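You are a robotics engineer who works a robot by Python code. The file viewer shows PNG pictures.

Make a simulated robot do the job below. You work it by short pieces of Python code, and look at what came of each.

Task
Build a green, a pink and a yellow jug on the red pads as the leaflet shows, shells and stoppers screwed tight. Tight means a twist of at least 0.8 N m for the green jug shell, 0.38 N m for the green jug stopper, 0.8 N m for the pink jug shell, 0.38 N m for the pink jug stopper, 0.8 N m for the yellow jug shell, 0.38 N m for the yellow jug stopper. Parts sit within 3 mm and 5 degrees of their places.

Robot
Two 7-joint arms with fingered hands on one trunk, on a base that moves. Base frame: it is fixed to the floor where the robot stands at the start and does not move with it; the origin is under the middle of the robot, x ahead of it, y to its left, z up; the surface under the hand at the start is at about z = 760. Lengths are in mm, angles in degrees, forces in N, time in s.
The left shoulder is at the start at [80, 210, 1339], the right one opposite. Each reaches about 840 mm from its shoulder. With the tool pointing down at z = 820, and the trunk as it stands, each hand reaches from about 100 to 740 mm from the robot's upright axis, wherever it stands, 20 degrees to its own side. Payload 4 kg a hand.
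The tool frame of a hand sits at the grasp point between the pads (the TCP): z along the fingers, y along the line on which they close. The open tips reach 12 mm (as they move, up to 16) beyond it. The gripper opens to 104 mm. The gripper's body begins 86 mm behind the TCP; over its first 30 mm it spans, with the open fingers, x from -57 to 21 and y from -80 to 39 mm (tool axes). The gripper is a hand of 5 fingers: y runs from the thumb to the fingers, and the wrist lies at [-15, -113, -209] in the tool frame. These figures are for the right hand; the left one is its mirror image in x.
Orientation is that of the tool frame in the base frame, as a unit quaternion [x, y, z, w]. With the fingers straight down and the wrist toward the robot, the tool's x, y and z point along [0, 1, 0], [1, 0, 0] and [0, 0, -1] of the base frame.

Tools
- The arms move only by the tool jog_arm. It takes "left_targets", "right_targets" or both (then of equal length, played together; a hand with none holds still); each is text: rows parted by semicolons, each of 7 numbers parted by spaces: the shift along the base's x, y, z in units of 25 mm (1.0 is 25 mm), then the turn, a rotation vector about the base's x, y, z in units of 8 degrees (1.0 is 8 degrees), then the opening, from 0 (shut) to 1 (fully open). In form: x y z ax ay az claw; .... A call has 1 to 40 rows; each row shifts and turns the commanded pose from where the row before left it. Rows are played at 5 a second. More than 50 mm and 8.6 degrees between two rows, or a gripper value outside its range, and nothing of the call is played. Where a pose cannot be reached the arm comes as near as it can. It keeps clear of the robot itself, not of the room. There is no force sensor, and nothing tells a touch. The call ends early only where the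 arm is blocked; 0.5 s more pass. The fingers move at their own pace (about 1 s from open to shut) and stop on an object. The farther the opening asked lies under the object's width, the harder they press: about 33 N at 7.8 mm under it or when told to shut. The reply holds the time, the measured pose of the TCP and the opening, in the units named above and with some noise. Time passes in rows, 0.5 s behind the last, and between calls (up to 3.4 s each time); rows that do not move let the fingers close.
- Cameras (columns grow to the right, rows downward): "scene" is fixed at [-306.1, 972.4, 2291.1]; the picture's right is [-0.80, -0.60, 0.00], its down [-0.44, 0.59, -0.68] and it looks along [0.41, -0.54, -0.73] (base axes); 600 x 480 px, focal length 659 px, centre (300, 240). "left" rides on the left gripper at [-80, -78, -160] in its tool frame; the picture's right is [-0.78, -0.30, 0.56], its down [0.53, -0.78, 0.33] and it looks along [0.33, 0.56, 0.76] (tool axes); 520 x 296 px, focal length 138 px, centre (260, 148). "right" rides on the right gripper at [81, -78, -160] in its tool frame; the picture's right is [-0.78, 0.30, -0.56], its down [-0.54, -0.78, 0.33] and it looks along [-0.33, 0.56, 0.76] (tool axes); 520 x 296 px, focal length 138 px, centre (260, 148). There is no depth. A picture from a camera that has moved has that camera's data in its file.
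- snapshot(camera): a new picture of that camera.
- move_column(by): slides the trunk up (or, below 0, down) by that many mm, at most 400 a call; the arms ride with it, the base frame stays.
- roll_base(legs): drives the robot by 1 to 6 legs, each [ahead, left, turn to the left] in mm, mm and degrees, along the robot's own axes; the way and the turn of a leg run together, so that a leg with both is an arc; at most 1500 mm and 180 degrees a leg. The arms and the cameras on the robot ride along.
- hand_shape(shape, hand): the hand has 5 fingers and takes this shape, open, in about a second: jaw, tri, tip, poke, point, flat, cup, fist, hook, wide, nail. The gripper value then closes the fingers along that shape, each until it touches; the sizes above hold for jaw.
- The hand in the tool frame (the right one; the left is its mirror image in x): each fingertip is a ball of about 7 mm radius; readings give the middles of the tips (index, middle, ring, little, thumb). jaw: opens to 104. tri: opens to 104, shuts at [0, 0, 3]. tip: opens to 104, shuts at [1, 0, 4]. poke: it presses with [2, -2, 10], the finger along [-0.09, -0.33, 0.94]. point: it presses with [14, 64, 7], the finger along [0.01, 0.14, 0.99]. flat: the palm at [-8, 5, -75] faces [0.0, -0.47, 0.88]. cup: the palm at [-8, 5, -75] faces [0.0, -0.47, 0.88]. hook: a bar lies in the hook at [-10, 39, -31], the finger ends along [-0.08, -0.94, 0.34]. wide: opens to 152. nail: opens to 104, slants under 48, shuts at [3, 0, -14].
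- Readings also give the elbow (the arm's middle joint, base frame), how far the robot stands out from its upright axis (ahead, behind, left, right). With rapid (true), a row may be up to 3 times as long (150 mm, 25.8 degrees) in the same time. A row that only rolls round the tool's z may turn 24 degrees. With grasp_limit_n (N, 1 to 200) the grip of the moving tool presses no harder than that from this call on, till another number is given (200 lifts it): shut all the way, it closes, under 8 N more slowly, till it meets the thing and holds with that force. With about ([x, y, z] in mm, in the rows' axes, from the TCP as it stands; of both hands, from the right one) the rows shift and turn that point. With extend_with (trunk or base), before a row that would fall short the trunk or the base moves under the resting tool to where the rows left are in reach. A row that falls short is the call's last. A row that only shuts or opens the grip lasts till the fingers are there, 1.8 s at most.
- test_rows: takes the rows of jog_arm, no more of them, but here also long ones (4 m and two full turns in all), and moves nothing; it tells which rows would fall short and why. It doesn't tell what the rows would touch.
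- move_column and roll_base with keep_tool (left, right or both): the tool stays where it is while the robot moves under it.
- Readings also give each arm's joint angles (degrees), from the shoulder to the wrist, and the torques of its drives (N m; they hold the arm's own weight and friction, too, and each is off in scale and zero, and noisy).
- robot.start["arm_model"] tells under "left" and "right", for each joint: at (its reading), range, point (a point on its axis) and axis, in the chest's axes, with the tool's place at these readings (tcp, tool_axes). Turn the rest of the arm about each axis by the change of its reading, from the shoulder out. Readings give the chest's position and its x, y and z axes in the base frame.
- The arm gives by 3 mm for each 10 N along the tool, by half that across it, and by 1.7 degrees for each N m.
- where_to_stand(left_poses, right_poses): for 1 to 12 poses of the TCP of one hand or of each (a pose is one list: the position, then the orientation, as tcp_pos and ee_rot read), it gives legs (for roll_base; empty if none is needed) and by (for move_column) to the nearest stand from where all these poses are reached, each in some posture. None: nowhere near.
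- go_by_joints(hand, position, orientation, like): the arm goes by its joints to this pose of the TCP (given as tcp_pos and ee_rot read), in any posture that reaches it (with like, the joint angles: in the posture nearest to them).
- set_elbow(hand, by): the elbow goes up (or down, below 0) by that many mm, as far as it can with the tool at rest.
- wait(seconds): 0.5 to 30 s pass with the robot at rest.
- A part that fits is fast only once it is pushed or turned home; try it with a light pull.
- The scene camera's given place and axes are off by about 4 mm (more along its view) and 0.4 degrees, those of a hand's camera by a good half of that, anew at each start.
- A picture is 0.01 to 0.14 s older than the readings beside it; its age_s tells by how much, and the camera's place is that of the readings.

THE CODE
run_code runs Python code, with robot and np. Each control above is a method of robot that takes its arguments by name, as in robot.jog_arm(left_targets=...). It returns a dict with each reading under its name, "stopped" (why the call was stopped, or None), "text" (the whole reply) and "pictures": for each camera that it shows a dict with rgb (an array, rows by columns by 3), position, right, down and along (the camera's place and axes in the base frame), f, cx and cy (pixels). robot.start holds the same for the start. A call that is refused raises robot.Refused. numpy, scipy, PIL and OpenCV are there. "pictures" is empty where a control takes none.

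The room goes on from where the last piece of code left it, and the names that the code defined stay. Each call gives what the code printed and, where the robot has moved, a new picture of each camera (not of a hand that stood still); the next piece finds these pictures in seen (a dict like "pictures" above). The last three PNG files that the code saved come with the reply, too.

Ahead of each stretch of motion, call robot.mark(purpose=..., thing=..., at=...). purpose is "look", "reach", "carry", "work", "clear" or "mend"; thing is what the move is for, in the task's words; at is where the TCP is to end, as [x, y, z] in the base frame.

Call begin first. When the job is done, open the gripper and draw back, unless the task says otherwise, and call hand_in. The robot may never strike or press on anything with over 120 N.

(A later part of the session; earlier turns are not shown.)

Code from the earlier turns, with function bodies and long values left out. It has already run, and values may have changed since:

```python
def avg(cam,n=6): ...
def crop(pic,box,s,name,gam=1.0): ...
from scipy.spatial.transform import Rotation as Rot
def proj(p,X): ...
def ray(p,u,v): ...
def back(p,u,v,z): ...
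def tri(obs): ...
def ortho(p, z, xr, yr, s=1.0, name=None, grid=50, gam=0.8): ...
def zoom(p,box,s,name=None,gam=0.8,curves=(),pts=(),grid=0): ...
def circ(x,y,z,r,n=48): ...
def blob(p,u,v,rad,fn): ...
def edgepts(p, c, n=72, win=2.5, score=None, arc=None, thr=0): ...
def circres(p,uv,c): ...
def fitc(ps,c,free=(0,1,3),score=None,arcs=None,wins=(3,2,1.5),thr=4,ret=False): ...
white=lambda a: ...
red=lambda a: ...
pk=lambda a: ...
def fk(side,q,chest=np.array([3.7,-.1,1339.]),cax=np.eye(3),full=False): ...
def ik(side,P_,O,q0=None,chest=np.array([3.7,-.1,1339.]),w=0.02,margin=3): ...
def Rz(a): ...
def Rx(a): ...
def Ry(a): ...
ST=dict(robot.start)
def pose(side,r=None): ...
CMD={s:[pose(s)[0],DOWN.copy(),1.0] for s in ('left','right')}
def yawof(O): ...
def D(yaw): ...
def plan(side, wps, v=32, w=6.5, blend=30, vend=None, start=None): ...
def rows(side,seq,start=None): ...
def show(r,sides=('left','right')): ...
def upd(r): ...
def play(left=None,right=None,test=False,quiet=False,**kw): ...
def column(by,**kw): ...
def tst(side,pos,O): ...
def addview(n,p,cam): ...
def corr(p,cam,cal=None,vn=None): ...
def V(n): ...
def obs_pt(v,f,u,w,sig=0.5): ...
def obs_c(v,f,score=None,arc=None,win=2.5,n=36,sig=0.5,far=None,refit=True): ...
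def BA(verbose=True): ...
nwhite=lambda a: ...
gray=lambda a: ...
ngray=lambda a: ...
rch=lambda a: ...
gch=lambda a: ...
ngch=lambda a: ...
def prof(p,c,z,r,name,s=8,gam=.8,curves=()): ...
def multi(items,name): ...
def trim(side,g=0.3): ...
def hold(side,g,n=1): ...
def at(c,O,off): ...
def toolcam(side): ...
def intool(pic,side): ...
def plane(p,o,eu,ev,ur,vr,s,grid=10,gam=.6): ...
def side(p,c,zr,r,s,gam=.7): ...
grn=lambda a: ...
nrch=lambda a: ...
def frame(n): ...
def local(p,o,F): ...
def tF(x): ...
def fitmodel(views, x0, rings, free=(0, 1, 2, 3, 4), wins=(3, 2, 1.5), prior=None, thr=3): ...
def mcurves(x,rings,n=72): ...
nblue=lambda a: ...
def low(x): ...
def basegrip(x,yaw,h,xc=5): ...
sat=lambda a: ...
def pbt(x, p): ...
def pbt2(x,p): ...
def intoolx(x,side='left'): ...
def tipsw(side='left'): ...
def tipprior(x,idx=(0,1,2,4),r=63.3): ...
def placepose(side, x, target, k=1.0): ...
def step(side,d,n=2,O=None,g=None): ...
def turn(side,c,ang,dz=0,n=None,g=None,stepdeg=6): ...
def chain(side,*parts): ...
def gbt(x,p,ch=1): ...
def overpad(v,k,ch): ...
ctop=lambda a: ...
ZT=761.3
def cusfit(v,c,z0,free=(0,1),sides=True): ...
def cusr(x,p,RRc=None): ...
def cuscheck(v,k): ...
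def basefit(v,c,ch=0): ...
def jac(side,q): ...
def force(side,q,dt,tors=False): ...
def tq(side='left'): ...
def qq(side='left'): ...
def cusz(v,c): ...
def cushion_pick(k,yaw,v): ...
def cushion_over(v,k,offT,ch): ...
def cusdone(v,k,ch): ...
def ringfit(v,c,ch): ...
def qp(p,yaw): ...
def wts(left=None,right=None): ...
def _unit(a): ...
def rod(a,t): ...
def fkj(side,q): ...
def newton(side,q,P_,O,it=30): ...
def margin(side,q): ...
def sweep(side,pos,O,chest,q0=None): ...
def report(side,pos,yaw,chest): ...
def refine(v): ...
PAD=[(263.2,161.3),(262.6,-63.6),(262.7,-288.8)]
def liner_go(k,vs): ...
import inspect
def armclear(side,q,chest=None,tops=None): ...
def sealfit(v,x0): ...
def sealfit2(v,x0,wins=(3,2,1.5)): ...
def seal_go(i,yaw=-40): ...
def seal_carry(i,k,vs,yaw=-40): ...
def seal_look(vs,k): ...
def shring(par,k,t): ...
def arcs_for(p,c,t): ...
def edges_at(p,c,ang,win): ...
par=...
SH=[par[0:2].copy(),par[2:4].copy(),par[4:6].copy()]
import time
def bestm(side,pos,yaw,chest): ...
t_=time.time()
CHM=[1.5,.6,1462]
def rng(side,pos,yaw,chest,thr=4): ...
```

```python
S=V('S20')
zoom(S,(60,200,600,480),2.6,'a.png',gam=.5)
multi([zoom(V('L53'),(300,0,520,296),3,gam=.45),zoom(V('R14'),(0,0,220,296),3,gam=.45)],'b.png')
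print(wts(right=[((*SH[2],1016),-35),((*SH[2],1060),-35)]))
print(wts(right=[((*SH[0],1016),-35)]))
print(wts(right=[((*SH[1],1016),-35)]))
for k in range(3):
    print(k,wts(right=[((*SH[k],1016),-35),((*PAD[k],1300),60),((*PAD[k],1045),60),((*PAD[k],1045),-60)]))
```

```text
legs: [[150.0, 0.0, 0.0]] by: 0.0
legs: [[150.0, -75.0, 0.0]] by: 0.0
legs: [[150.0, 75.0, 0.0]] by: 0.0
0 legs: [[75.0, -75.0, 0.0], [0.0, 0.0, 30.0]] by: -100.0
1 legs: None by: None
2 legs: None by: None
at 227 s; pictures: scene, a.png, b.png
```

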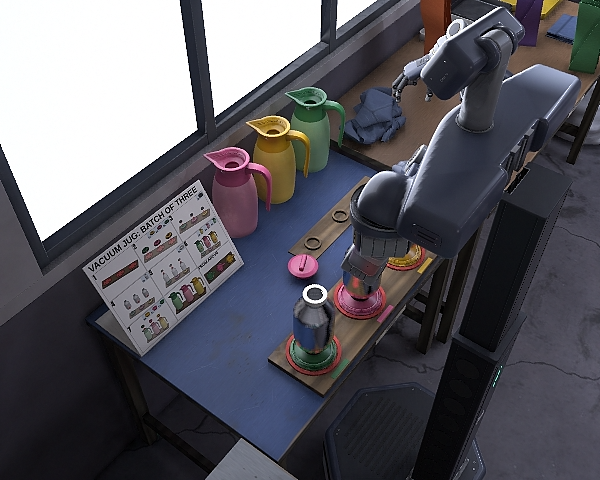

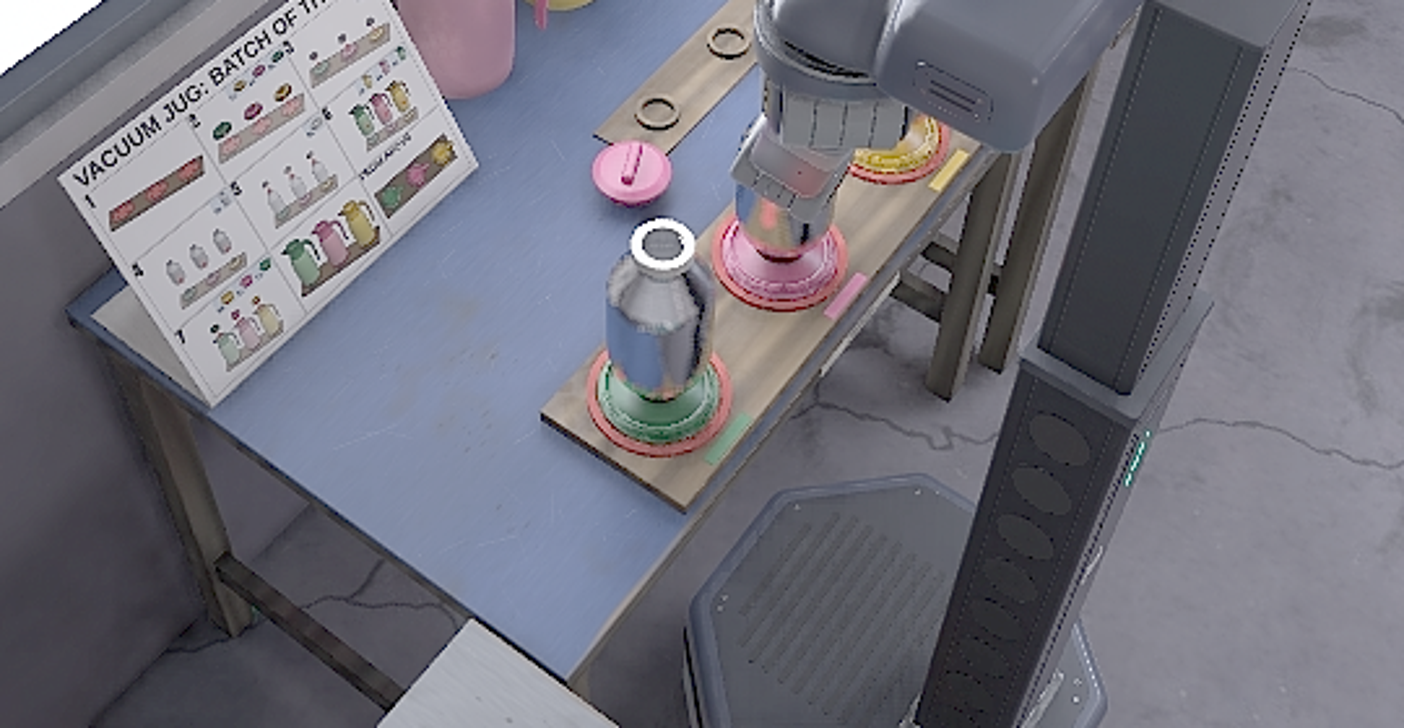

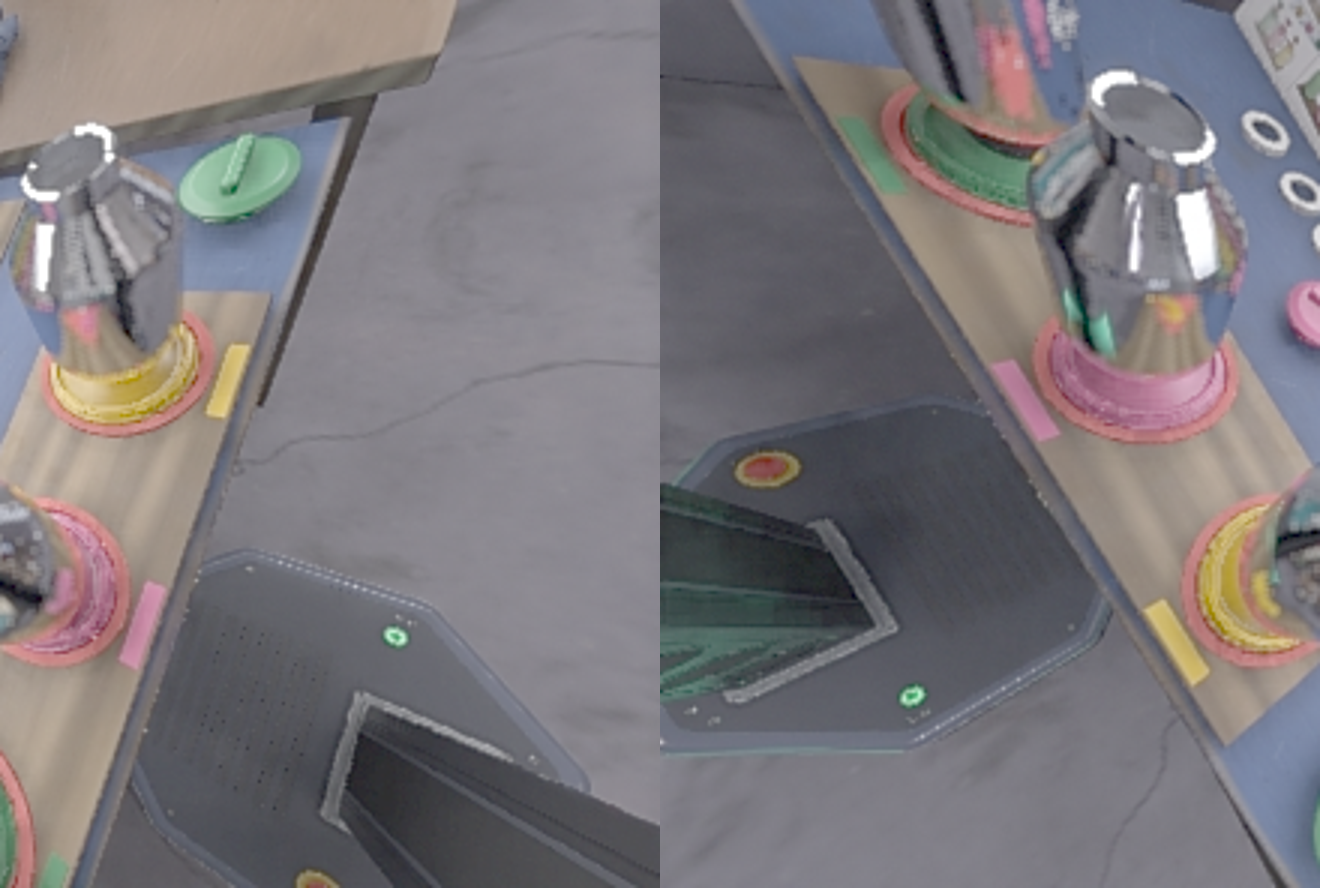

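```python
A=V('R14');B=V('L53')
print('column foot', tri([(A,(78.3,209.3)),(B,(420,231.7))]) if False else '')
for uv in ((53.7,173.3),(78.3,209.3)): print([np.round(back(A,*uv,z)) for z in (150,200,250)])
for uv in ((420,231.7),(407.3,271.7)): print([np.round(back(B,*uv,z)) for z in (150,200,250)])
S=V('S20')
print('table front',back(S,60+568/2.6,200+682/2.6,ZT),'right leg',back(S,60+948/2.6,200+400/2.6,0),'base front',back(S,60+690/2.6,200+625/2.6,200),back(S,60+780/2.6,200+490/2.6,200),back(S,60+920/2.6,200+475/2.6,200),'stand',[np.round(back(S,60+470/2.6,200+620/2.6,z)) for z in (700,800,900)])
def bestq(side,pos,yaw,chest,zmax=1420):
    o=[a for a in sweep(side,pos,D(yaw),np.array(chest,float)) if a[3][2]<zmax and a[1][1]>-10]
    if not o: return -99,None
    b=max(o,key=lambda a:a[2][0]); return b[2][0],b
for y in (-290,-150,-20):
  for x in (340,400,460):
    print((x,y),[int(bestq('right',(x,y,1042),yaw,CHM)[0]) for yaw in range(-120,151,30)],' high',[int(bestq('right',(x,y,1300),yaw,CHM)[0]) for yaw in (0,30,60,90,120)])
```

```text
column foot 
[array([-85., 127., 150.]), array([-74., 108., 200.]), array([-62.,  90., 250.])]
[array([-81., -71., 150.]), array([-70., -80., 200.]), array([-58., -89., 250.])]
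[array([-82., -85., 150.]), array([-71., -85., 200.]), array([-60., -84., 250.])]
[array([-79., 108., 150.]), array([-69.,  99., 200.]), array([-58.,  91., 250.])]
table front [150.2 455.  761.3] right leg [ 184.9 -521.3    0. ] base front [237.5 110.4 200. ] [ 253.7 -124.6  200. ] [ 112.3 -261.2  200. ] stand [array([285., 443., 700.]), array([248., 476., 800.]), array([211., 509., 900.])]
(340, -290) [37, 16, -99, -99, -99, 29, 16, 25, 35, -99]  high [9, 16, 18, 19, 2]
(400, -290) [42, 40, 35, 35, 36, 30, -99, 35, 35, 27]  high [20, 24, 25, 17, 3]
(460, -290) [41, 49, 44, 45, 46, 38, 35, 44, 33, 23]  high [31, 33, 34, 16, 0]
(340, -150) [-99, -2, 15, -99, -99, -99, 28, 33, -99, 35]  high [5, 8, 19, 31, 18]
(400, -150) [34, 30, 23, 38, -99, 37, 34, 43, 41, 34]  high [17, 20, 31, 33, 15]
(460, -150) [34, 40, 33, 38, 44, 45, 45, 51, 41, 30]  high [29, 33, 41, 27, 12]
(340, -20) [28, 18, 8, 21, 37, -99, 37, 47, 46, 40]  high [10, 16, 21, 32, 30]
(400, -20) [28, 28, 19, 25, 40, 42, 47, 53, 49, 39]  high [20, 26, 33, 38, 24]
(460, -20) [25, 38, 29, 34, 44, 52, 59, 55, 47, 33]  high [26, 32, 41, 38, 19]
at 227 s; pictures: none, as the robot has not moved
```

```python
robot.mark(purpose="clear",thing="seal for the yellow jug",at=[263,-289,1082])
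r=column(54)
def tseq(side,wps):
    r=robot.test_rows(**{side+'_targets':rows(side,[[np.array(p,float),D(y),0.9] for p,y in wps])}); return r['text']
print(CMD['right'][0],CMD['left'][0])
print(tseq('right',[((390,-390,1154),-15),((540,-290,1130),-50),((642,-287,1016),-50),((640,-287,1060),-50),((480,-289,1300),30),((373,-289,1300),70)]))
```

```text
t 227.9 stopped: None
left tcp [ 262.8 -290.2 1080.8] yaw -45.0 err [-1.2 -2.3 -0.2] rot err [-0.   0.1  0. ] grip 77.3 
   q [-55.2, 33.5, -30.6, 74.3, -7.1, -74.7, 40.7] elbow [174.2, 95.3, 1199.5] 
   tq [0.54, 10.19, 2.04, 3.79, -0.39, 0.83, -0.12]
right tcp [ 438.8 -589.2 1154. ] yaw 35.1 err [-1.2  0.8  0. ] rot err [0.  0.  0.1] grip 76.5 
   q [-102.5, -65.1, 126.3, 45.7, 83.4, -86.4, -76.8] elbow [123.9, -475.3, 1326.7] 
   tq [0.73, -13.77, 2.53, 3.3, 0.78, 0.15, 0.2]
chest [3.6, -3.8, 1461.2] base [1.5, 0.6, 0.1]
[ 440. -590. 1154.] [ 264.  -287.9 1081. ]
right hand would fall short: row 2, 3, 4, 5, 6 (row 2: joint 1 at its end (1 is at the shoulder); short by 80.0 mm and 15.0 degrees; another posture of the arm reaches the last pose; with extend_with the robot looks for a place from which the rows are in reach)
right fingertips at the last pose, as now bent (base frame): [[379.0, -243.0, 1297.0], [395.0, -249.0, 1297.0], [393.0, -303.0, 1356.0], [403.0, -308.0, 1363.0], [357.0, -331.0, 1298.0]]
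at 228 s; pictures: scene, right, left
```

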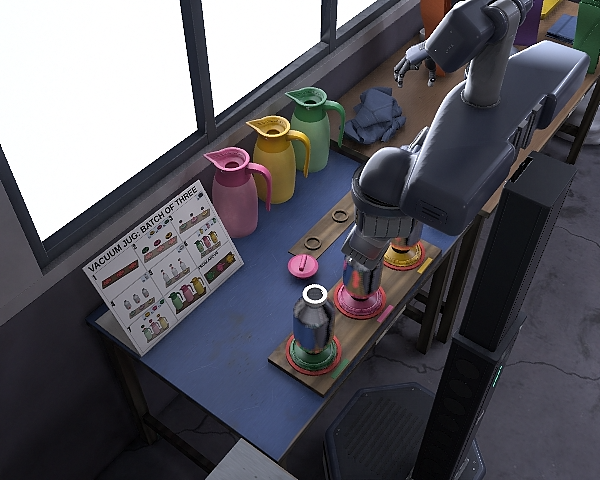

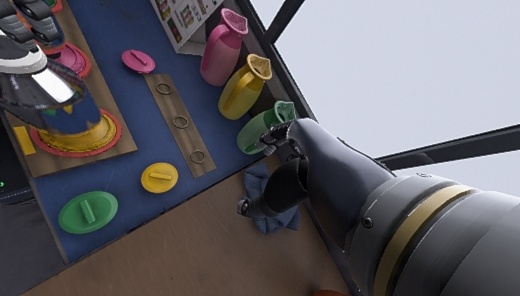

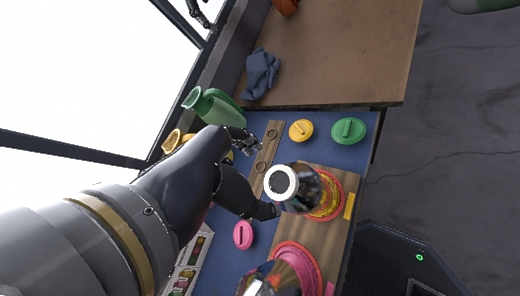

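```python
c=CMD['left'][0]
Lp=plan('left',[((300,-150,1130),None,None,30),((350,150,1150),None,None,40),((350,470,1150),D(-50),None,40)])
r=play(Lp,test=True)
if 'every row' in r['text']:
    robot.mark(purpose="clear",thing="left hand",at=[350,470,1150])
    r=play(Lp)
    addview('S21',avg('scene',8),'scene'); addview('L60',avg('left',3),'left')
    tail=[((642,-287,1016),-50),((640,-287,1060),-50),((480,-289,1300),30),((373,-289,1300),70)]
    for via in ([((330,-330,1130),30),((450,-250,1130),10)],[((340,-300,1150),35),((500,-240,1130),0)],[((290,-330,1130),35),((400,-230,1130),25),((540,-260,1120),0)],[((400,-260,1154),30),((540,-260,1120),0)],[((520,-330,1130),20)]):
        print(via,tseq('right',via+tail).split('\n')[0])
```

```text
23 rows; every row is in reach
left fingertips at the last pose, as now bent (base frame): [[372.0, 428.0, 1146.0], [386.0, 439.0, 1146.0], [364.0, 490.0, 1205.0], [372.0, 498.0, 1212.0], [318.0, 505.0, 1147.0]]
t 234.2 stopped: None
left tcp [ 350.   468.7 1149.7] yaw -49.8 err [ 0.  -1.3 -0.3] rot err [0.  0.3 0.2] grip 77.3 
   q [85.5, 40.3, -39.4, 82.8, 66.2, -109.8, -76.7] elbow [82.7, 393.0, 1223.5] 
   tq [0.61, 8.62, 3.12, 2.7, 0.83, 0.4, -0.16]
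chest [2.8, -0.5, 1461.2] base [1.5, 0.6, 0.1]
[((330, -330, 1130), 30), ((450, -250, 1130), 10)] right hand would fall short: row 3, 4, 5, 6 (row 3: joint 1 at its end (1 is at the shoulder); short by 184.0 mm and 49.0 degrees; another posture of the arm reaches the last pose; with extend_with the robot looks for a place from which the rows are in reach)
[((340, -300, 1150), 35), ((500, -240, 1130), 0)] right hand would fall short: row 2, 3, 4, 5, 6 (row 2: joint 1 at its end (1 is at the shoulder); short by 23.0 mm and 5.0 degrees; another posture of the arm reaches the last pose; with extend_with the robot looks for a place from which the rows are in reach)
[((290, -330, 1130), 35), ((400, -230, 1130), 25), ((540, -260, 1120), 0)] every row is in reach
[((400, -260, 1154), 30), ((540, -260, 1120), 0)] right hand would fall short: row 2, 3, 4, 5, 6 (row 2: joint 1 at its end (1 is at the shoulder); short by 50.0 mm and 10.0 degrees; another posture of the arm reaches the last pose; with extend_with the robot looks for a place from which the rows are in reach)
[((520, -330, 1130), 20)] right hand would fall short: row 2, 3, 4, 5 (row 2: joint 1, 2 at its end (1 is at the shoulder); short by 164.0 mm and 66.0 degrees; another posture of the arm reaches the last pose; with extend_with the robot looks for a place from which the rows are in reach)
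at 234 s; pictures: scene, left
```

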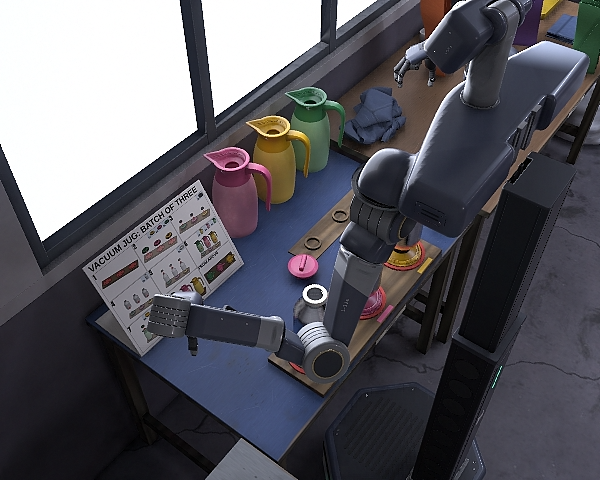

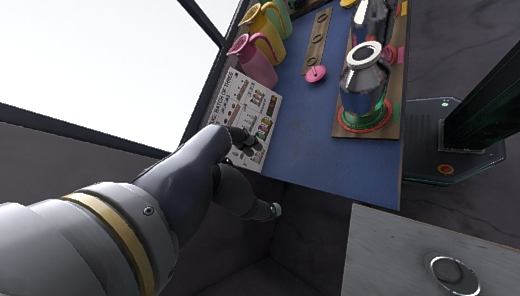

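```python
def roll(legs,**kw):
    b0=np.array(ST['robot x, y, heading'],float)
    r=upd(robot.roll_base(legs=legs,**kw)) or None
    b1=np.array(ST['robot x, y, heading'],float)
    R=Rz(b1[2]-b0[2]); keep=kw.get('keep_tool')
    for s in CMD:
        if keep in (s,'both'): continue
        p,O,g=CMD[s]; CMD[s]=[np.r_[b1[:2],0]+R@(p-np.r_[b0[:2],0]),R@O,g]
    show(r); return r
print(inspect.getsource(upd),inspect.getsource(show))
robot.mark(purpose="reach",thing="yellow jug shell",at=[752,-287,1016])
r=roll([[105,0,0]]); print(r['text'][:300])
r=upd(robot.hand_shape(shape='wide',hand='right')); CMD['right'][2]=1.0; show(r); print(ST['right_fingertips'])
```

```text
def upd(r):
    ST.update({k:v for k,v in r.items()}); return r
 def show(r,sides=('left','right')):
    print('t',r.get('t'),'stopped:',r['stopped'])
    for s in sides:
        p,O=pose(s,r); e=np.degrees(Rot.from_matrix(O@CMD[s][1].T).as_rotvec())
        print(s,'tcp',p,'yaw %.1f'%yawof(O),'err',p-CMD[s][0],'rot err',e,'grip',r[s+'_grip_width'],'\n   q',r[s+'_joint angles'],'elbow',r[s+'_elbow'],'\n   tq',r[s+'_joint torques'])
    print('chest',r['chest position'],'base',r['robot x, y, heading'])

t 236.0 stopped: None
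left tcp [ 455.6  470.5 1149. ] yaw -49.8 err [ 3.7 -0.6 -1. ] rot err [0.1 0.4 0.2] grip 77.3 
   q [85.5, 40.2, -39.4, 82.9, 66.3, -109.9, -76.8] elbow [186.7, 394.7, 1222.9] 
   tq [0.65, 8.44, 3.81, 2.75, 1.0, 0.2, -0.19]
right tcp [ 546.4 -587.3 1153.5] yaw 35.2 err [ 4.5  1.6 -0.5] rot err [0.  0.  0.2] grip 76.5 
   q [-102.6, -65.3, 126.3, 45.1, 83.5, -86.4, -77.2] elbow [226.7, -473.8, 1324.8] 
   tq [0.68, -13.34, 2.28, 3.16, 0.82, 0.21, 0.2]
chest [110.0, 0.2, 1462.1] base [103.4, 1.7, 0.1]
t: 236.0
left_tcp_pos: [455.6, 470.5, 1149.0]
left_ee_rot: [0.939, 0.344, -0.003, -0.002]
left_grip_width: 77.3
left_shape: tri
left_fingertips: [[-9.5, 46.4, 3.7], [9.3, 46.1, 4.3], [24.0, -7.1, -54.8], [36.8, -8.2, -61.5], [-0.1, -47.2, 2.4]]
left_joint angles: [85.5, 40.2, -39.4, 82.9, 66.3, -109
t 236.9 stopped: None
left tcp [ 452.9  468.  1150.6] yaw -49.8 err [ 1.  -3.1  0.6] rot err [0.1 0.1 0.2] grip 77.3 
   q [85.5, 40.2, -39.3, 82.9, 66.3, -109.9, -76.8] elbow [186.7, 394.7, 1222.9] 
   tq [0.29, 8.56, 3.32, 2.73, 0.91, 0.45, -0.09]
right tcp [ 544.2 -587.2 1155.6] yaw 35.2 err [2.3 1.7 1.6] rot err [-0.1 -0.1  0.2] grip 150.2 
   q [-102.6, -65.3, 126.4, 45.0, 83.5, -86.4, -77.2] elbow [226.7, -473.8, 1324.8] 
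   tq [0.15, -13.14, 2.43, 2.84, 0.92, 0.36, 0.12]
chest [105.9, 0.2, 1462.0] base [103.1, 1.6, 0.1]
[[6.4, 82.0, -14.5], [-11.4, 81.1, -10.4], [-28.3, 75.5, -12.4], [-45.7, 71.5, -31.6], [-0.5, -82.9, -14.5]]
at 237 s; pictures: scene, right, left
```

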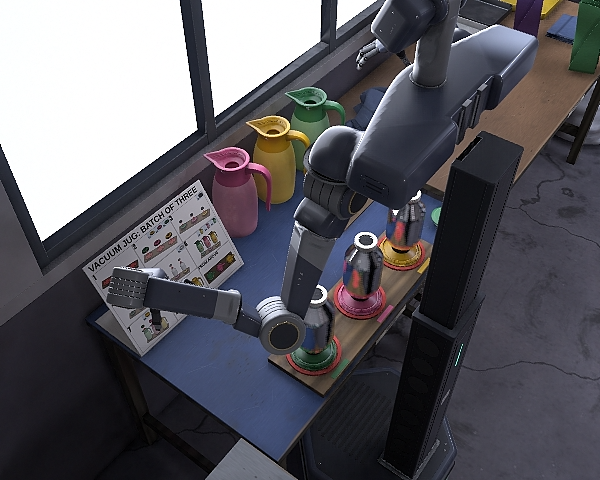

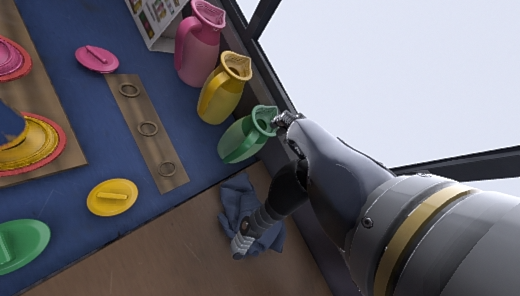

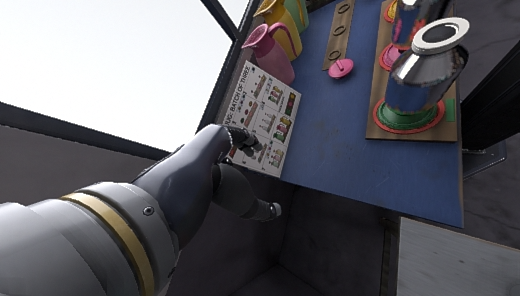

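```python
bx=np.array([102,1,0.])
OS=D(-50); GOFF=(-7,0,0)
pg=at((*SH[2],1062),OS,GOFF)
Rp=plan('right',[(bx+(290,-330,1135),D(35),None,38),(bx+(400,-230,1130),D(25),None,34),(bx+(540,-260,1115),D(-5),None,34),(pg+[-10,0,22],D(-44),None,30),(pg,OS,None,14)],w=7)
r=play(None,Rp,test=True)
if 'every row' in r['text']:
    r=play(None,Rp)
    addview('R16',avg('right',4),'right'); addview('S22',avg('scene',8),'scene')
    cv_=[circ(*shring(par,k,t),60) for k in range(3) for t in 'bcr']
    zoom(V('R16'),(150,60,370,280),4,'a.png',curves=cv_)
    zoom(V('S22'),(215,30,365,200),6,'b.png')
```

```text
26 rows; every row is in reach
right fingertips at the last pose, as now bent (base frame): [[818.0, -340.0, 1078.0], [804.0, -351.0, 1075.0], [788.0, -358.0, 1076.0], [771.0, -366.0, 1095.0], [706.0, -219.0, 1077.0]]
t 242.0 stopped: None
right tcp [ 588.9 -246.  1124.3] yaw 7.0 err [-168.2   36.6   62.3] rot err [-0.1 -0.2 57. ] grip 151.6 
   q [-106.2, -48.6, 89.9, 106.9, 35.4, -66.7, 23.9] elbow [229.3, -432.0, 1265.2] 
   tq [0.29, -7.33, 3.3, 3.09, -0.22, 0.81, 0.12]
chest [107.1, 0.7, 1462.4] base [103.0, 1.6, 0.1]
at 242 s; pictures: scene, right, a.png, b.png
```

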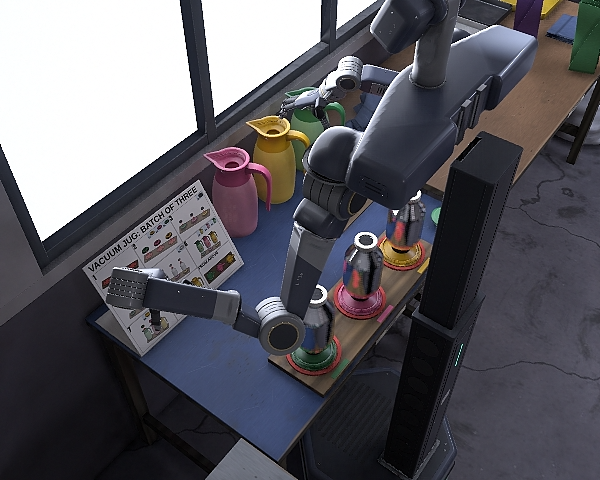

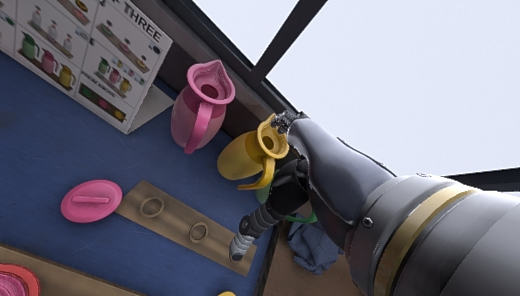

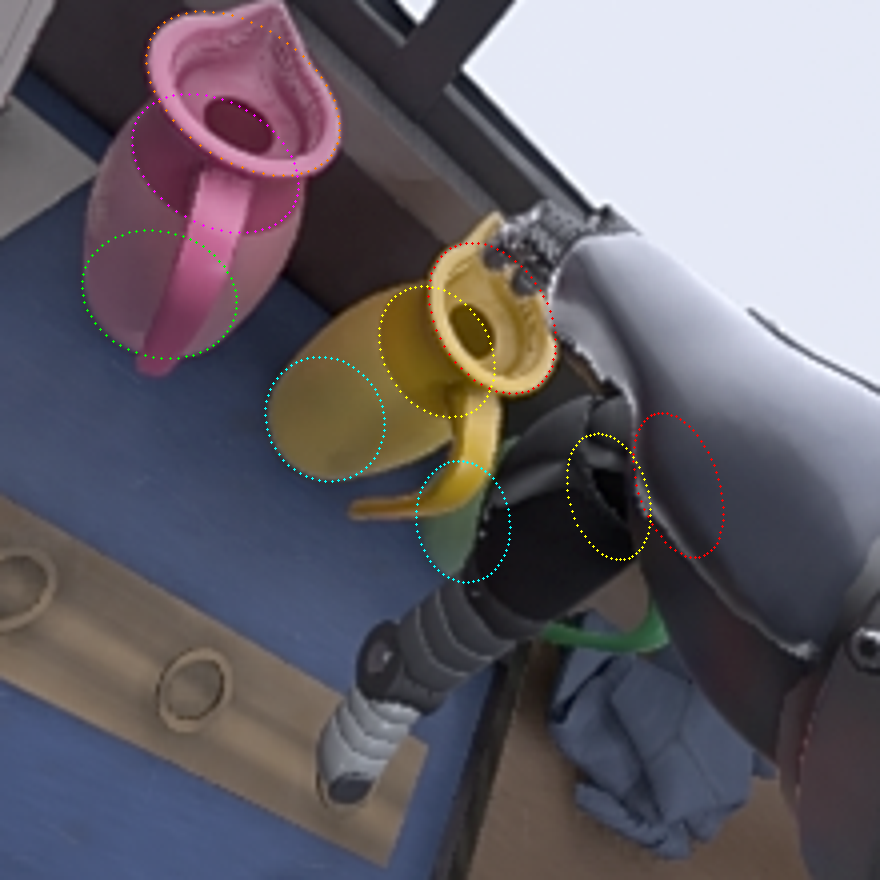

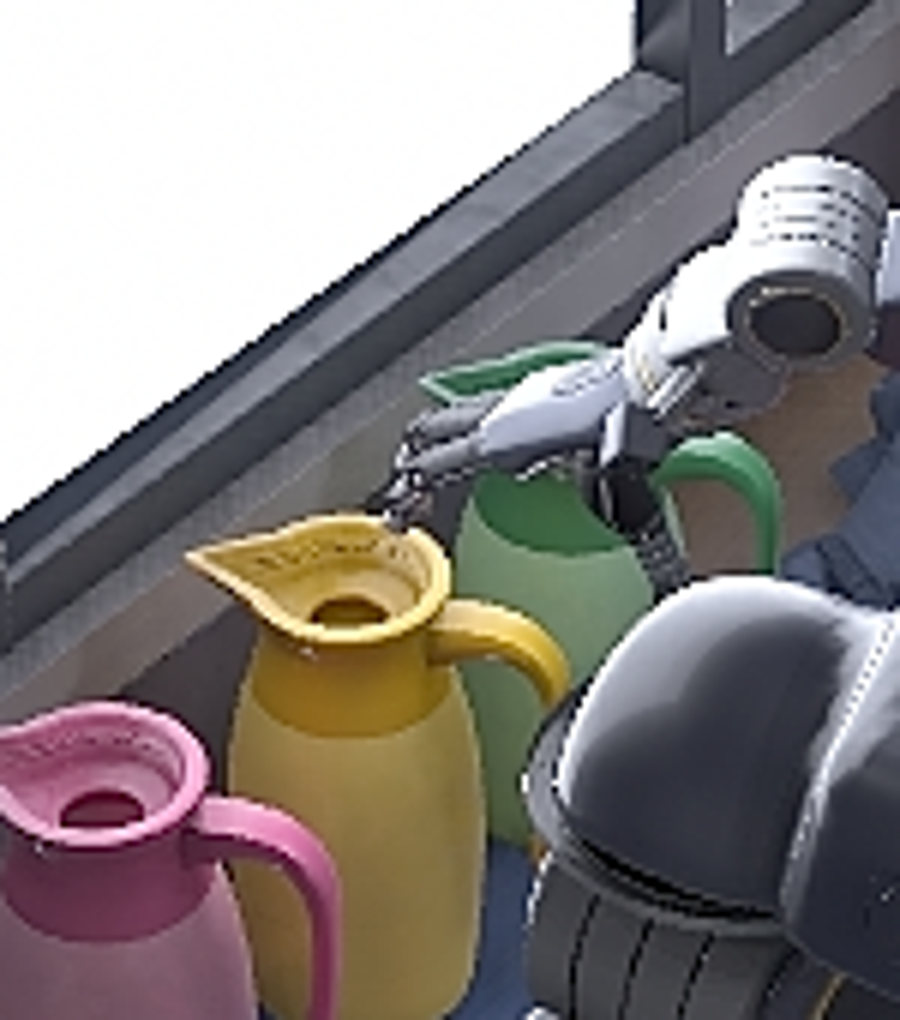

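```python
print('\n'.join(l for l in r['text'].split('\n') if not l.startswith(('left_','right_'))))
print([ (i,np.round(a[0]).tolist(),round(yawof(a[1]),1)) for i,a in enumerate(Rp)][14:22])
P_,O_=pose('right'); ch=np.array(ST['chest position'])
o=sweep('right',P_,O_,ch,q0=qq('right'))
for a in o[::3]: print(a[0],np.round(a[1]),round(a[2][0]),np.round(a[3]))
print(rng('right',pg,-50,ch))
```

```text
t: 242.0
right hand out of reach, approached as far as the arm can: row 17 (row 17: joint 1 at its end (1 is at the shoulder); short by 32.0 mm and 7.0 degrees)
right joints allow a turn about the tool's z of: [0.0, -30.0]
trunk travel left (down, up): [-837.0, 3.0]
robot x, y, heading: [103.0, 1.6, 0.1]
stands out: [583.0, 270.0, 625.0, 508.0]
chest position: [107.1, 0.7, 1462.4]
chest axes: [[1.0, 0.0014, -0.0017], [-0.0014, 1.0, -0.0005], [0.0017, 0.0005, 1.0]]
[(14, [555.0, -241.0, 1124.0], np.float64(13.5)), (15, [588.0, -247.0, 1121.0], np.float64(6.6)), (16, [619.0, -254.0, 1117.0], np.float64(-0.3)), (17, [646.0, -260.0, 1113.0], np.float64(-7.3)), (18, [667.0, -265.0, 1108.0], np.float64(-14.2)), (19, [686.0, -269.0, 1102.0], np.float64(-21.2)), (20, [704.0, -273.0, 1097.0], np.float64(-28.1)), (21, [723.0, -277.0, 1091.0], np.float64(-35.1))]
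-39 [-197. -111.  -35.  106.  -43.  -42.  232.] -90 [ 442. -118. 1587.]
-36 [-186. -117.  -22.  106.  -40.  -35.  219.] -79 [ 441. -174. 1614.]
-33 [-176. -119.   -9.  106.  -35.  -28.  204.] -69 [ 435. -227. 1627.]
-30 [-166. -120.    2.  107.  -27.  -24.  187.] -59 [ 426. -272. 1629.]
-27 [-158. -119.   11.  107.  -16.  -21.  170.] -53 [ 416. -310. 1625.]
-24 [-151. -117.   19.  107.   -4.  -20.  152.] -51 [ 406. -343. 1617.]
-21 [-144. -115.   27.  107.    8.  -21.  134.] -49 [ 394. -372. 1605.]
-18 [-138. -111.   34.  107.   20.  -22.  116.] -45 [ 379. -402. 1587.]
-15 [-131. -106.   43.  107.   30.  -26.   98.] -40 [ 361. -432. 1561.]
-12 [-124.  -99.   52.  107.   38.  -31.   81.] -33 [ 338. -462. 1522.]
-9 [-118.  -89.   61.  107.   42.  -39.   65.] -23 [ 309. -484. 1467.]
-6 [-112.  -77.   71.  107.   43.  -48.   50.] -11 [ 278. -489. 1400.]
-3 [-108.  -63.   80.  107.   40.  -58.   37.] -1 [ 250. -471. 1329.]
0 [-107.  -49.   90.  106.   35.  -67.   24.] 0 [ 230. -431. 1264.]
2 [-108.  -39.   97.  106.   31.  -72.   16.] -1 [ 223. -395. 1228.]
5 [-113.  -27.  111.  106.   25.  -77.    4.] -6 [ 219. -338. 1193.]
8 [-124.  -20.  128.  106.   20.  -81.   -4.] -17 [ 222. -293. 1176.]
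11 [-138.  -16.  146.  106.   16.  -83.   -9.] -31 [ 226. -262. 1169.]
14 [-153.  -14.  164.  106.   14.  -84.  -14.] -46 [ 230. -239. 1167.]
17 [-169.  -13.  181.  106.   11.  -85.  -17.] -62 [ 234. -219. 1166.]
20 [-184.  -14.  199.  106.    9.  -85.  -21.] -77 [ 239. -199. 1167.]
23 [-199.  -16.  217.  106.    6.  -86.  -25.] -92 [ 245. -176. 1170.]
26 [-213.  -21.  235.  106.    2.  -86.  -31.] -106 [ 255. -145. 1178.]
29 [-223.  -29.  251.  106.   -5.  -86.  -41.] -116 [ 273. -101. 1197.]
32 [-228.  -41.  264.  106.  -13.  -84.  -53.] -121 [ 301.  -52. 1235.]
35 [-228.  -55.  275.  106.  -21.  -80.  -66.] -128 [ 334.  -13. 1292.]
38 [-225.  -69.  284.  106.  -29.  -74.  -80.] -137 [ 369.    4. 1361.]
best m 49(J4) el [ 382. -131. 1251.] q [-18.  48.  41.  51. -54. -62.  44.] | low m44 el [ 375. -212. 1230.] q [  0.  43.  -2.  51. -28. -71.  55.]
at 242 s; pictures: none, as the robot has not moved
```

```python
q0=qq('right')
def jpath(q0,q1,ch):
    for t in np.linspace(0,1,9):
        q=q0+(q1-q0)*t; P_,O,J,ps=fkj('right',q)
        print(np.round(P_+ch),'z axis',np.round(O[:,2],2),'el',np.round(ps[3]+ch),'wr',np.round(ps[5]+ch))
for tgt,yaw in ((pg+[-20,0,70],-45),(pg+[-60,0,110],-35)):
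    o=[a for a in sweep('right',tgt,D(yaw),ch) if a[2][0]>5]
    for a in o[::4]: print(np.round(a[1]),round(a[2][0]),np.round(a[3]))
    a=min(o,key=lambda a:np.abs(a[1]-q0).sum()); print('near',np.round(a[1])); jpath(q0,a[1],ch)
```

```text
[  23.  100. -137.   67.   76.  -52.  103.] 10 [ 448. -338. 1529.]
[  31.   90. -117.   67.   60.  -64.   97.] 30 [ 432. -380. 1471.]
[ 35.  77. -98.  67.  43. -74.  88.] 41 [ 413. -394. 1399.]
[ 34.  64. -78.  67.  26. -81.  78.] 34 [ 395. -378. 1329.]
[ 29.  53. -57.  67.   9. -85.  66.] 30 [ 381. -338. 1275.]
[ 19.  46. -34.  67.  -6. -85.  55.] 30 [ 373. -287. 1241.]
[  6.  42. -11.  67. -20. -83.  46.] 32 [ 369. -234. 1227.]
[ -4.  42.   8.  67. -29. -80.  40.] 35 [ 369. -195. 1226.]
[-17.  45.  32.  67. -42. -75.  32.] 40 [ 373. -141. 1239.]
[-28.  52.  55.  67. -56. -66.  24.] 49 [ 382.  -89. 1271.]
[-33.  64.  77.  67. -71. -56.  18.] 59 [ 396.  -47. 1325.]
[-34.  76.  96.  67. -89. -43.  15.] 48 [ 414.  -29. 1394.]
[ -31.   88.  114.   67. -109.  -31.   18.] 33 [ 431.  -39. 1459.]
[ -26.   96.  128.   67. -133.  -23.   29.] 19 [ 443.  -64. 1505.]
[ -22.  101.  139.   67. -157.  -19.   44.] 7 [ 450.  -90. 1533.]
near [-28.  52.  55.  67. -56. -66.  24.]
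[ 587. -248. 1126.] z axis [ 0.  0. -1.] el [ 228. -432. 1264.] wr [ 476. -277. 1335.]
[ 563. -282. 1057.] z axis [-0.1  0.  -1. ] el [ 184. -389. 1220.] wr [ 464. -291. 1274.]
[ 535. -287.  999.] z axis [-0.1  0.1 -1. ] el [ 158. -330. 1188.] wr [ 453. -284. 1222.]
[ 520. -269.  958.] z axis [-0.2  0.1 -1. ] el [ 152. -264. 1168.] wr [ 452. -260. 1186.]
[ 528. -239.  940.] z axis [-0.2  0.1 -1. ] el [ 169. -199. 1162.] wr [ 468. -228. 1170.]
[ 561. -213.  948.] z axis [-0.2  0.1 -1. ] el [ 206. -143. 1170.] wr [ 502. -198. 1178.]
[ 615. -205.  982.] z axis [-0.2  0.1 -1. ] el [ 259. -103. 1192.] wr [ 549. -182. 1210.]
[ 679. -227. 1044.] z axis [-0.1  0.1 -1. ] el [ 321.  -85. 1226.] wr [ 601. -186. 1266.]
[ 737. -283. 1132.] z axis [ 0. -0. -1.] el [ 382.  -89. 1271.] wr [ 646. -213. 1341.]
[  28.  113. -142.   84.   76.  -43.  103.] 5 [ 418. -347. 1593.]
[  38.  102. -122.   84.   64.  -57.   96.] 22 [ 403. -403. 1534.]
[  44.   87. -104.   84.   50.  -70.   87.] 37 [ 386. -433. 1453.]
[ 46.  72. -86.  84.  36. -81.  75.] 34 [ 369. -427. 1367.]
[ 42.  57. -68.  84.  20. -88.  62.] 27 [ 356. -389. 1293.]
[ 33.  46. -48.  84.   6. -91.  49.] 24 [ 349. -334. 1244.]
[ 20.  39. -25.  84.  -7. -91.  38.] 24 [ 347. -277. 1219.]
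[  4.  37.  -2.  84. -18. -89.  28.] 26 [ 348. -222. 1211.]
[ -8.  38.  16.  84. -26. -86.  21.] 29 [ 351. -181. 1214.]
[-23.  43.  39.  84. -37. -80.  12.] 35 [ 357. -124. 1232.]
[-34.  53.  61.  84. -49. -71.   2.] 44 [ 368.  -66. 1274.]
[-40.  67.  81.  84. -62. -59.  -7.] 56 [ 383.  -20. 1342.]
[-40.  83.  99.  84. -75. -44. -15.] 41 [ 401.   -5. 1428.]
[-35.  97. 116.  84. -90. -29. -18.] 27 [ 417.  -26. 1511.]
[ -28.  108.  132.   84. -109.  -16.  -13.] 15 [ 426.  -68. 1569.]
near [-36.  56.  66.  84. -52. -69.  -0.]
[ 587. -248. 1126.] z axis [ 0.  0. -1.] el [ 228. -432. 1264.] wr [ 476. -277. 1335.]
[ 568. -271. 1072.] z axis [-0.  0. -1.] el [ 187. -386. 1219.] wr [ 462. -284. 1286.]
[ 549. -272. 1029.] z axis [-0.1  0.  -1. ] el [ 162. -326. 1186.] wr [ 452. -276. 1247.]
[ 541. -258. 1001.] z axis [-0.1  0.  -1. ] el [ 156. -258. 1167.] wr [ 452. -255. 1222.]
[ 549. -237.  992.] z axis [-0.1  0.1 -1. ] el [ 171. -189. 1163.] wr [ 465. -229. 1215.]
[ 575. -220. 1005.] z axis [-0.1  0.1 -1. ] el [ 206. -129. 1174.] wr [ 491. -207. 1228.]
[ 615. -217. 1040.] z axis [-0.1  0.1 -1. ] el [ 255.  -83. 1199.] wr [ 526. -197. 1261.]
[ 659. -237. 1096.] z axis [-0.1  0.1 -1. ] el [ 313.  -57. 1238.] wr [ 564. -204. 1313.]
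[ 697. -283. 1172.] z axis [ 0. -0. -1.] el [ 371.  -52. 1288.] wr [ 596. -230. 1381.]
at 242 s; pictures: none, as the robot has not moved
```

```python
def gbj(side,pos,O,like):
    r=upd(robot.go_by_joints(hand=side,position=[float(v) for v in pos],orientation=[float(v) for v in Rot.from_matrix(O).as_quat()],like=[float(v) for v in like]))
    CMD[side]=[np.array(pos,float),O,CMD[side][2]]; show(r,(side,)); print('\n'.join(l for l in r['text'].split('\n') if not l.startswith(('left_','right_')))[:400]); return r
robot.mark(purpose="reach",thing="yellow jug shell",at=[757,-283,1062])
try:
    r=gbj('right',pg+[-20,0,70],D(-45),[-10,43,20,67,-35,-78,36])
except robot.Refused as e: print('refused',e)
```

```text
t 245.9 stopped: None
right tcp [ 737.2 -283.  1132.7] yaw -45.2 err [ 0.1 -0.4  0.7] rot err [ 0.   0.  -0.2] grip 151.6 
   q [-10.0, 42.6, 18.6, 67.9, -34.9, -78.3, 35.9] elbow [368.8, -170.0, 1228.0] 
   tq [0.13, 12.4, -1.93, 4.23, -0.59, 0.78, 0.22]
chest [107.3, 1.3, 1462.4] base [103.0, 1.6, 0.1]
t: 245.9
trunk travel left (down, up): [-837.0, 3.0]
robot x, y, heading: [103.0, 1.6, 0.1]
stands out: [707.0, 270.0, 626.0, 382.0]
chest position: [107.3, 1.3, 1462.4]
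chest axes: [[1.0, 0.0014, -0.0023], [-0.0014, 1.0, -0.001], [0.0023, 0.001, 1.0]]
at 246 s; pictures: scene, right
```

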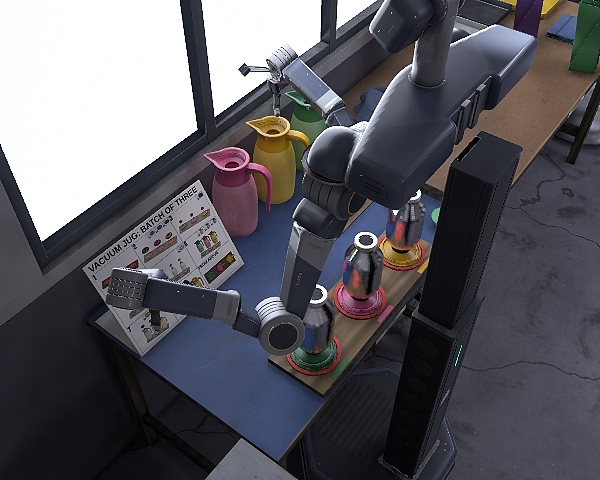

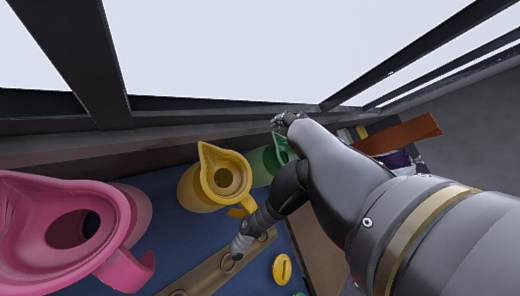

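```python
addview('R17',avg('right',5),'right'); v=V('R17')
cv_=[circ(*shring(par,k,t),60) for k in range(3) for t in 'br']
multi([zoom(v,(160,125,290,255),6,curves=cv_),ortho(v,1033,(SH[2][0]-70,SH[2][0]+95),(SH[2][1]-70,SH[2][1]+70),4.7,grid=10)],'a.png')
multi([ortho(v,1033,(SH[1][0]-70,SH[1][0]+95),(SH[1][1]-70,SH[1][1]+70),5,grid=10)],'b.png')
for k in (2,1):
    print(fitc(v,(*SH[k],1033.7,53.2),free=(0,1,3),arcs=[(80,330)]), fitc(v,(*SH[k],1004,20),free=(0,1,3),wins=(5,3,2)))
# hole height from two views
print(fitc([v,V('R16'),V('S20')],(*SH[1],1004,20),free=(2,3),arcs=[None,(-50,50),(-100,20)],wins=(4,2,1.5)))
```

```text
(array([ 753.2, -288. , 1033.7,   52.9]), (72, 0.21)) (array([ 753. , -288.8, 1004. ,   20.9]), (72, 0.21))
(array([ 752.7,  -93.5, 1033.7,   52.9]), (46, 0.11)) (array([ 752.4,  -93.4, 1004. ,   20.9]), (72, 0.14))
(array([ 752.1,  -92. , 1004. ,   21.6]), (204, 0.61))
at 246 s; pictures: a.png, b.png
```

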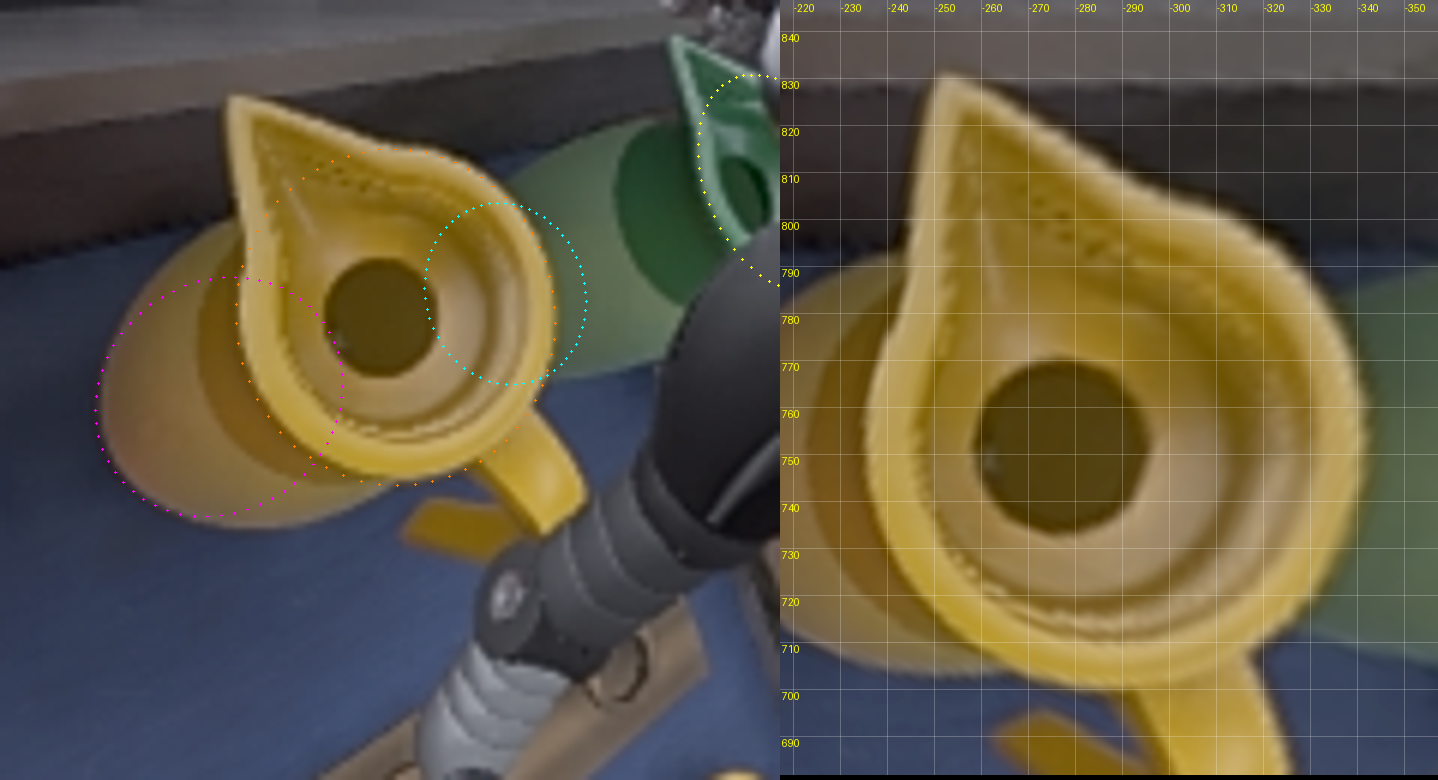

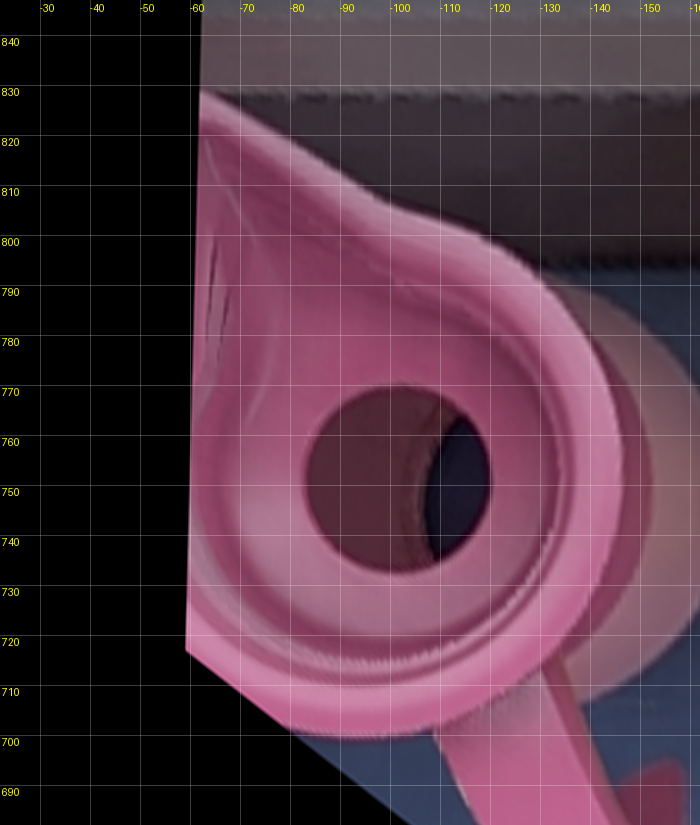

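```python
cY=np.array([752.3,-287.6])
g=at((*cY,1014),OS,GOFF)
r=play(None,plan('right',[(g+[0,0,45],OS,0.92,24),(g,None,None,13)]))
print(ST['right_fingertips'])
t0=tq('right')
addview('R18',avg('right',3),'right')
r=play(None,hold('right',0.4),grasp_limit_n=25); print(ST['right_fingertips'], force('right',qq('right'),tq('right')-t0,True)[0])
addview('R19',avg('right',4),'right'); addview('S23',avg('scene',8),'scene')
multi([zoom(V('R18'),(200,90,350,260),4.5),zoom(V('R19'),(200,90,350,260),4.5)],'a.png')
zoom(V('S23'),(235,70,335,170),9,'b.png')
for v in ('R18','R19'): print(fitc(V(v),(*cY,1004,20.9),free=(0,1),wins=(4,2,1.5)),fitc(V(v),(*cY,1033.7,53),free=(0,1),arcs=[(70,110)]))
```

```text
t 248.2 stopped: None
right tcp [ 756.3 -282.9 1014.7] yaw -50.0 err [-1.4  0.2  0.7] rot err [-0.3  0.1 -0. ] grip 140.5 
   q [-7.5, 42.6, 17.3, 44.1, -41.4, -61.1, 54.5] elbow [371.5, -178.9, 1229.6] 
   tq [-0.03, 12.31, -1.93, 5.33, -0.55, 0.58, 0.13]
chest [107.4, 1.4, 1462.4] base [103.0, 1.6, 0.1]
[[6.4, 77.5, -9.2], [-10.6, 77.8, -8.3], [-28.0, 78.0, -10.7], [-44.2, 72.6, -31.9], [0.9, -78.4, -9.8]]
t 249.3 stopped: None
right tcp [ 756.4 -282.9 1014.7] yaw -50.0 err [-1.3  0.2  0.7] rot err [-0.3  0.1 -0. ] grip 117.7 
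   q [-7.5, 42.6, 17.3, 44.1, -41.4, -61.1, 54.5] elbow [371.5, -178.9, 1229.6] 
   tq [0.03, 12.38, -1.9, 4.91, -0.47, 0.51, 0.14]
chest [107.5, 1.3, 1462.4] base [103.0, 1.6, 0.1]
[[6.0, 66.0, -1.4], [-10.7, 45.4, 3.6], [-27.8, 51.8, 0.0], [-43.6, 48.7, -15.2], [0.2, -75.4, -8.1]] [-0.1 -0.1  0.6  0. ]
(array([ 755.6, -293.9, 1004. ,   20.9]), (72, 0.34)) (array([ 748.9, -291.3, 1033.7,   53. ]), (41, 0.53))
(array([ 747.8, -287.1, 1004. ,   20.9]), (68, 0.53)) (array([ 746.9, -284.4, 1033.7,   53. ]), (72, 0.1))
at 249 s; pictures: scene, right, a.png, b.png
```

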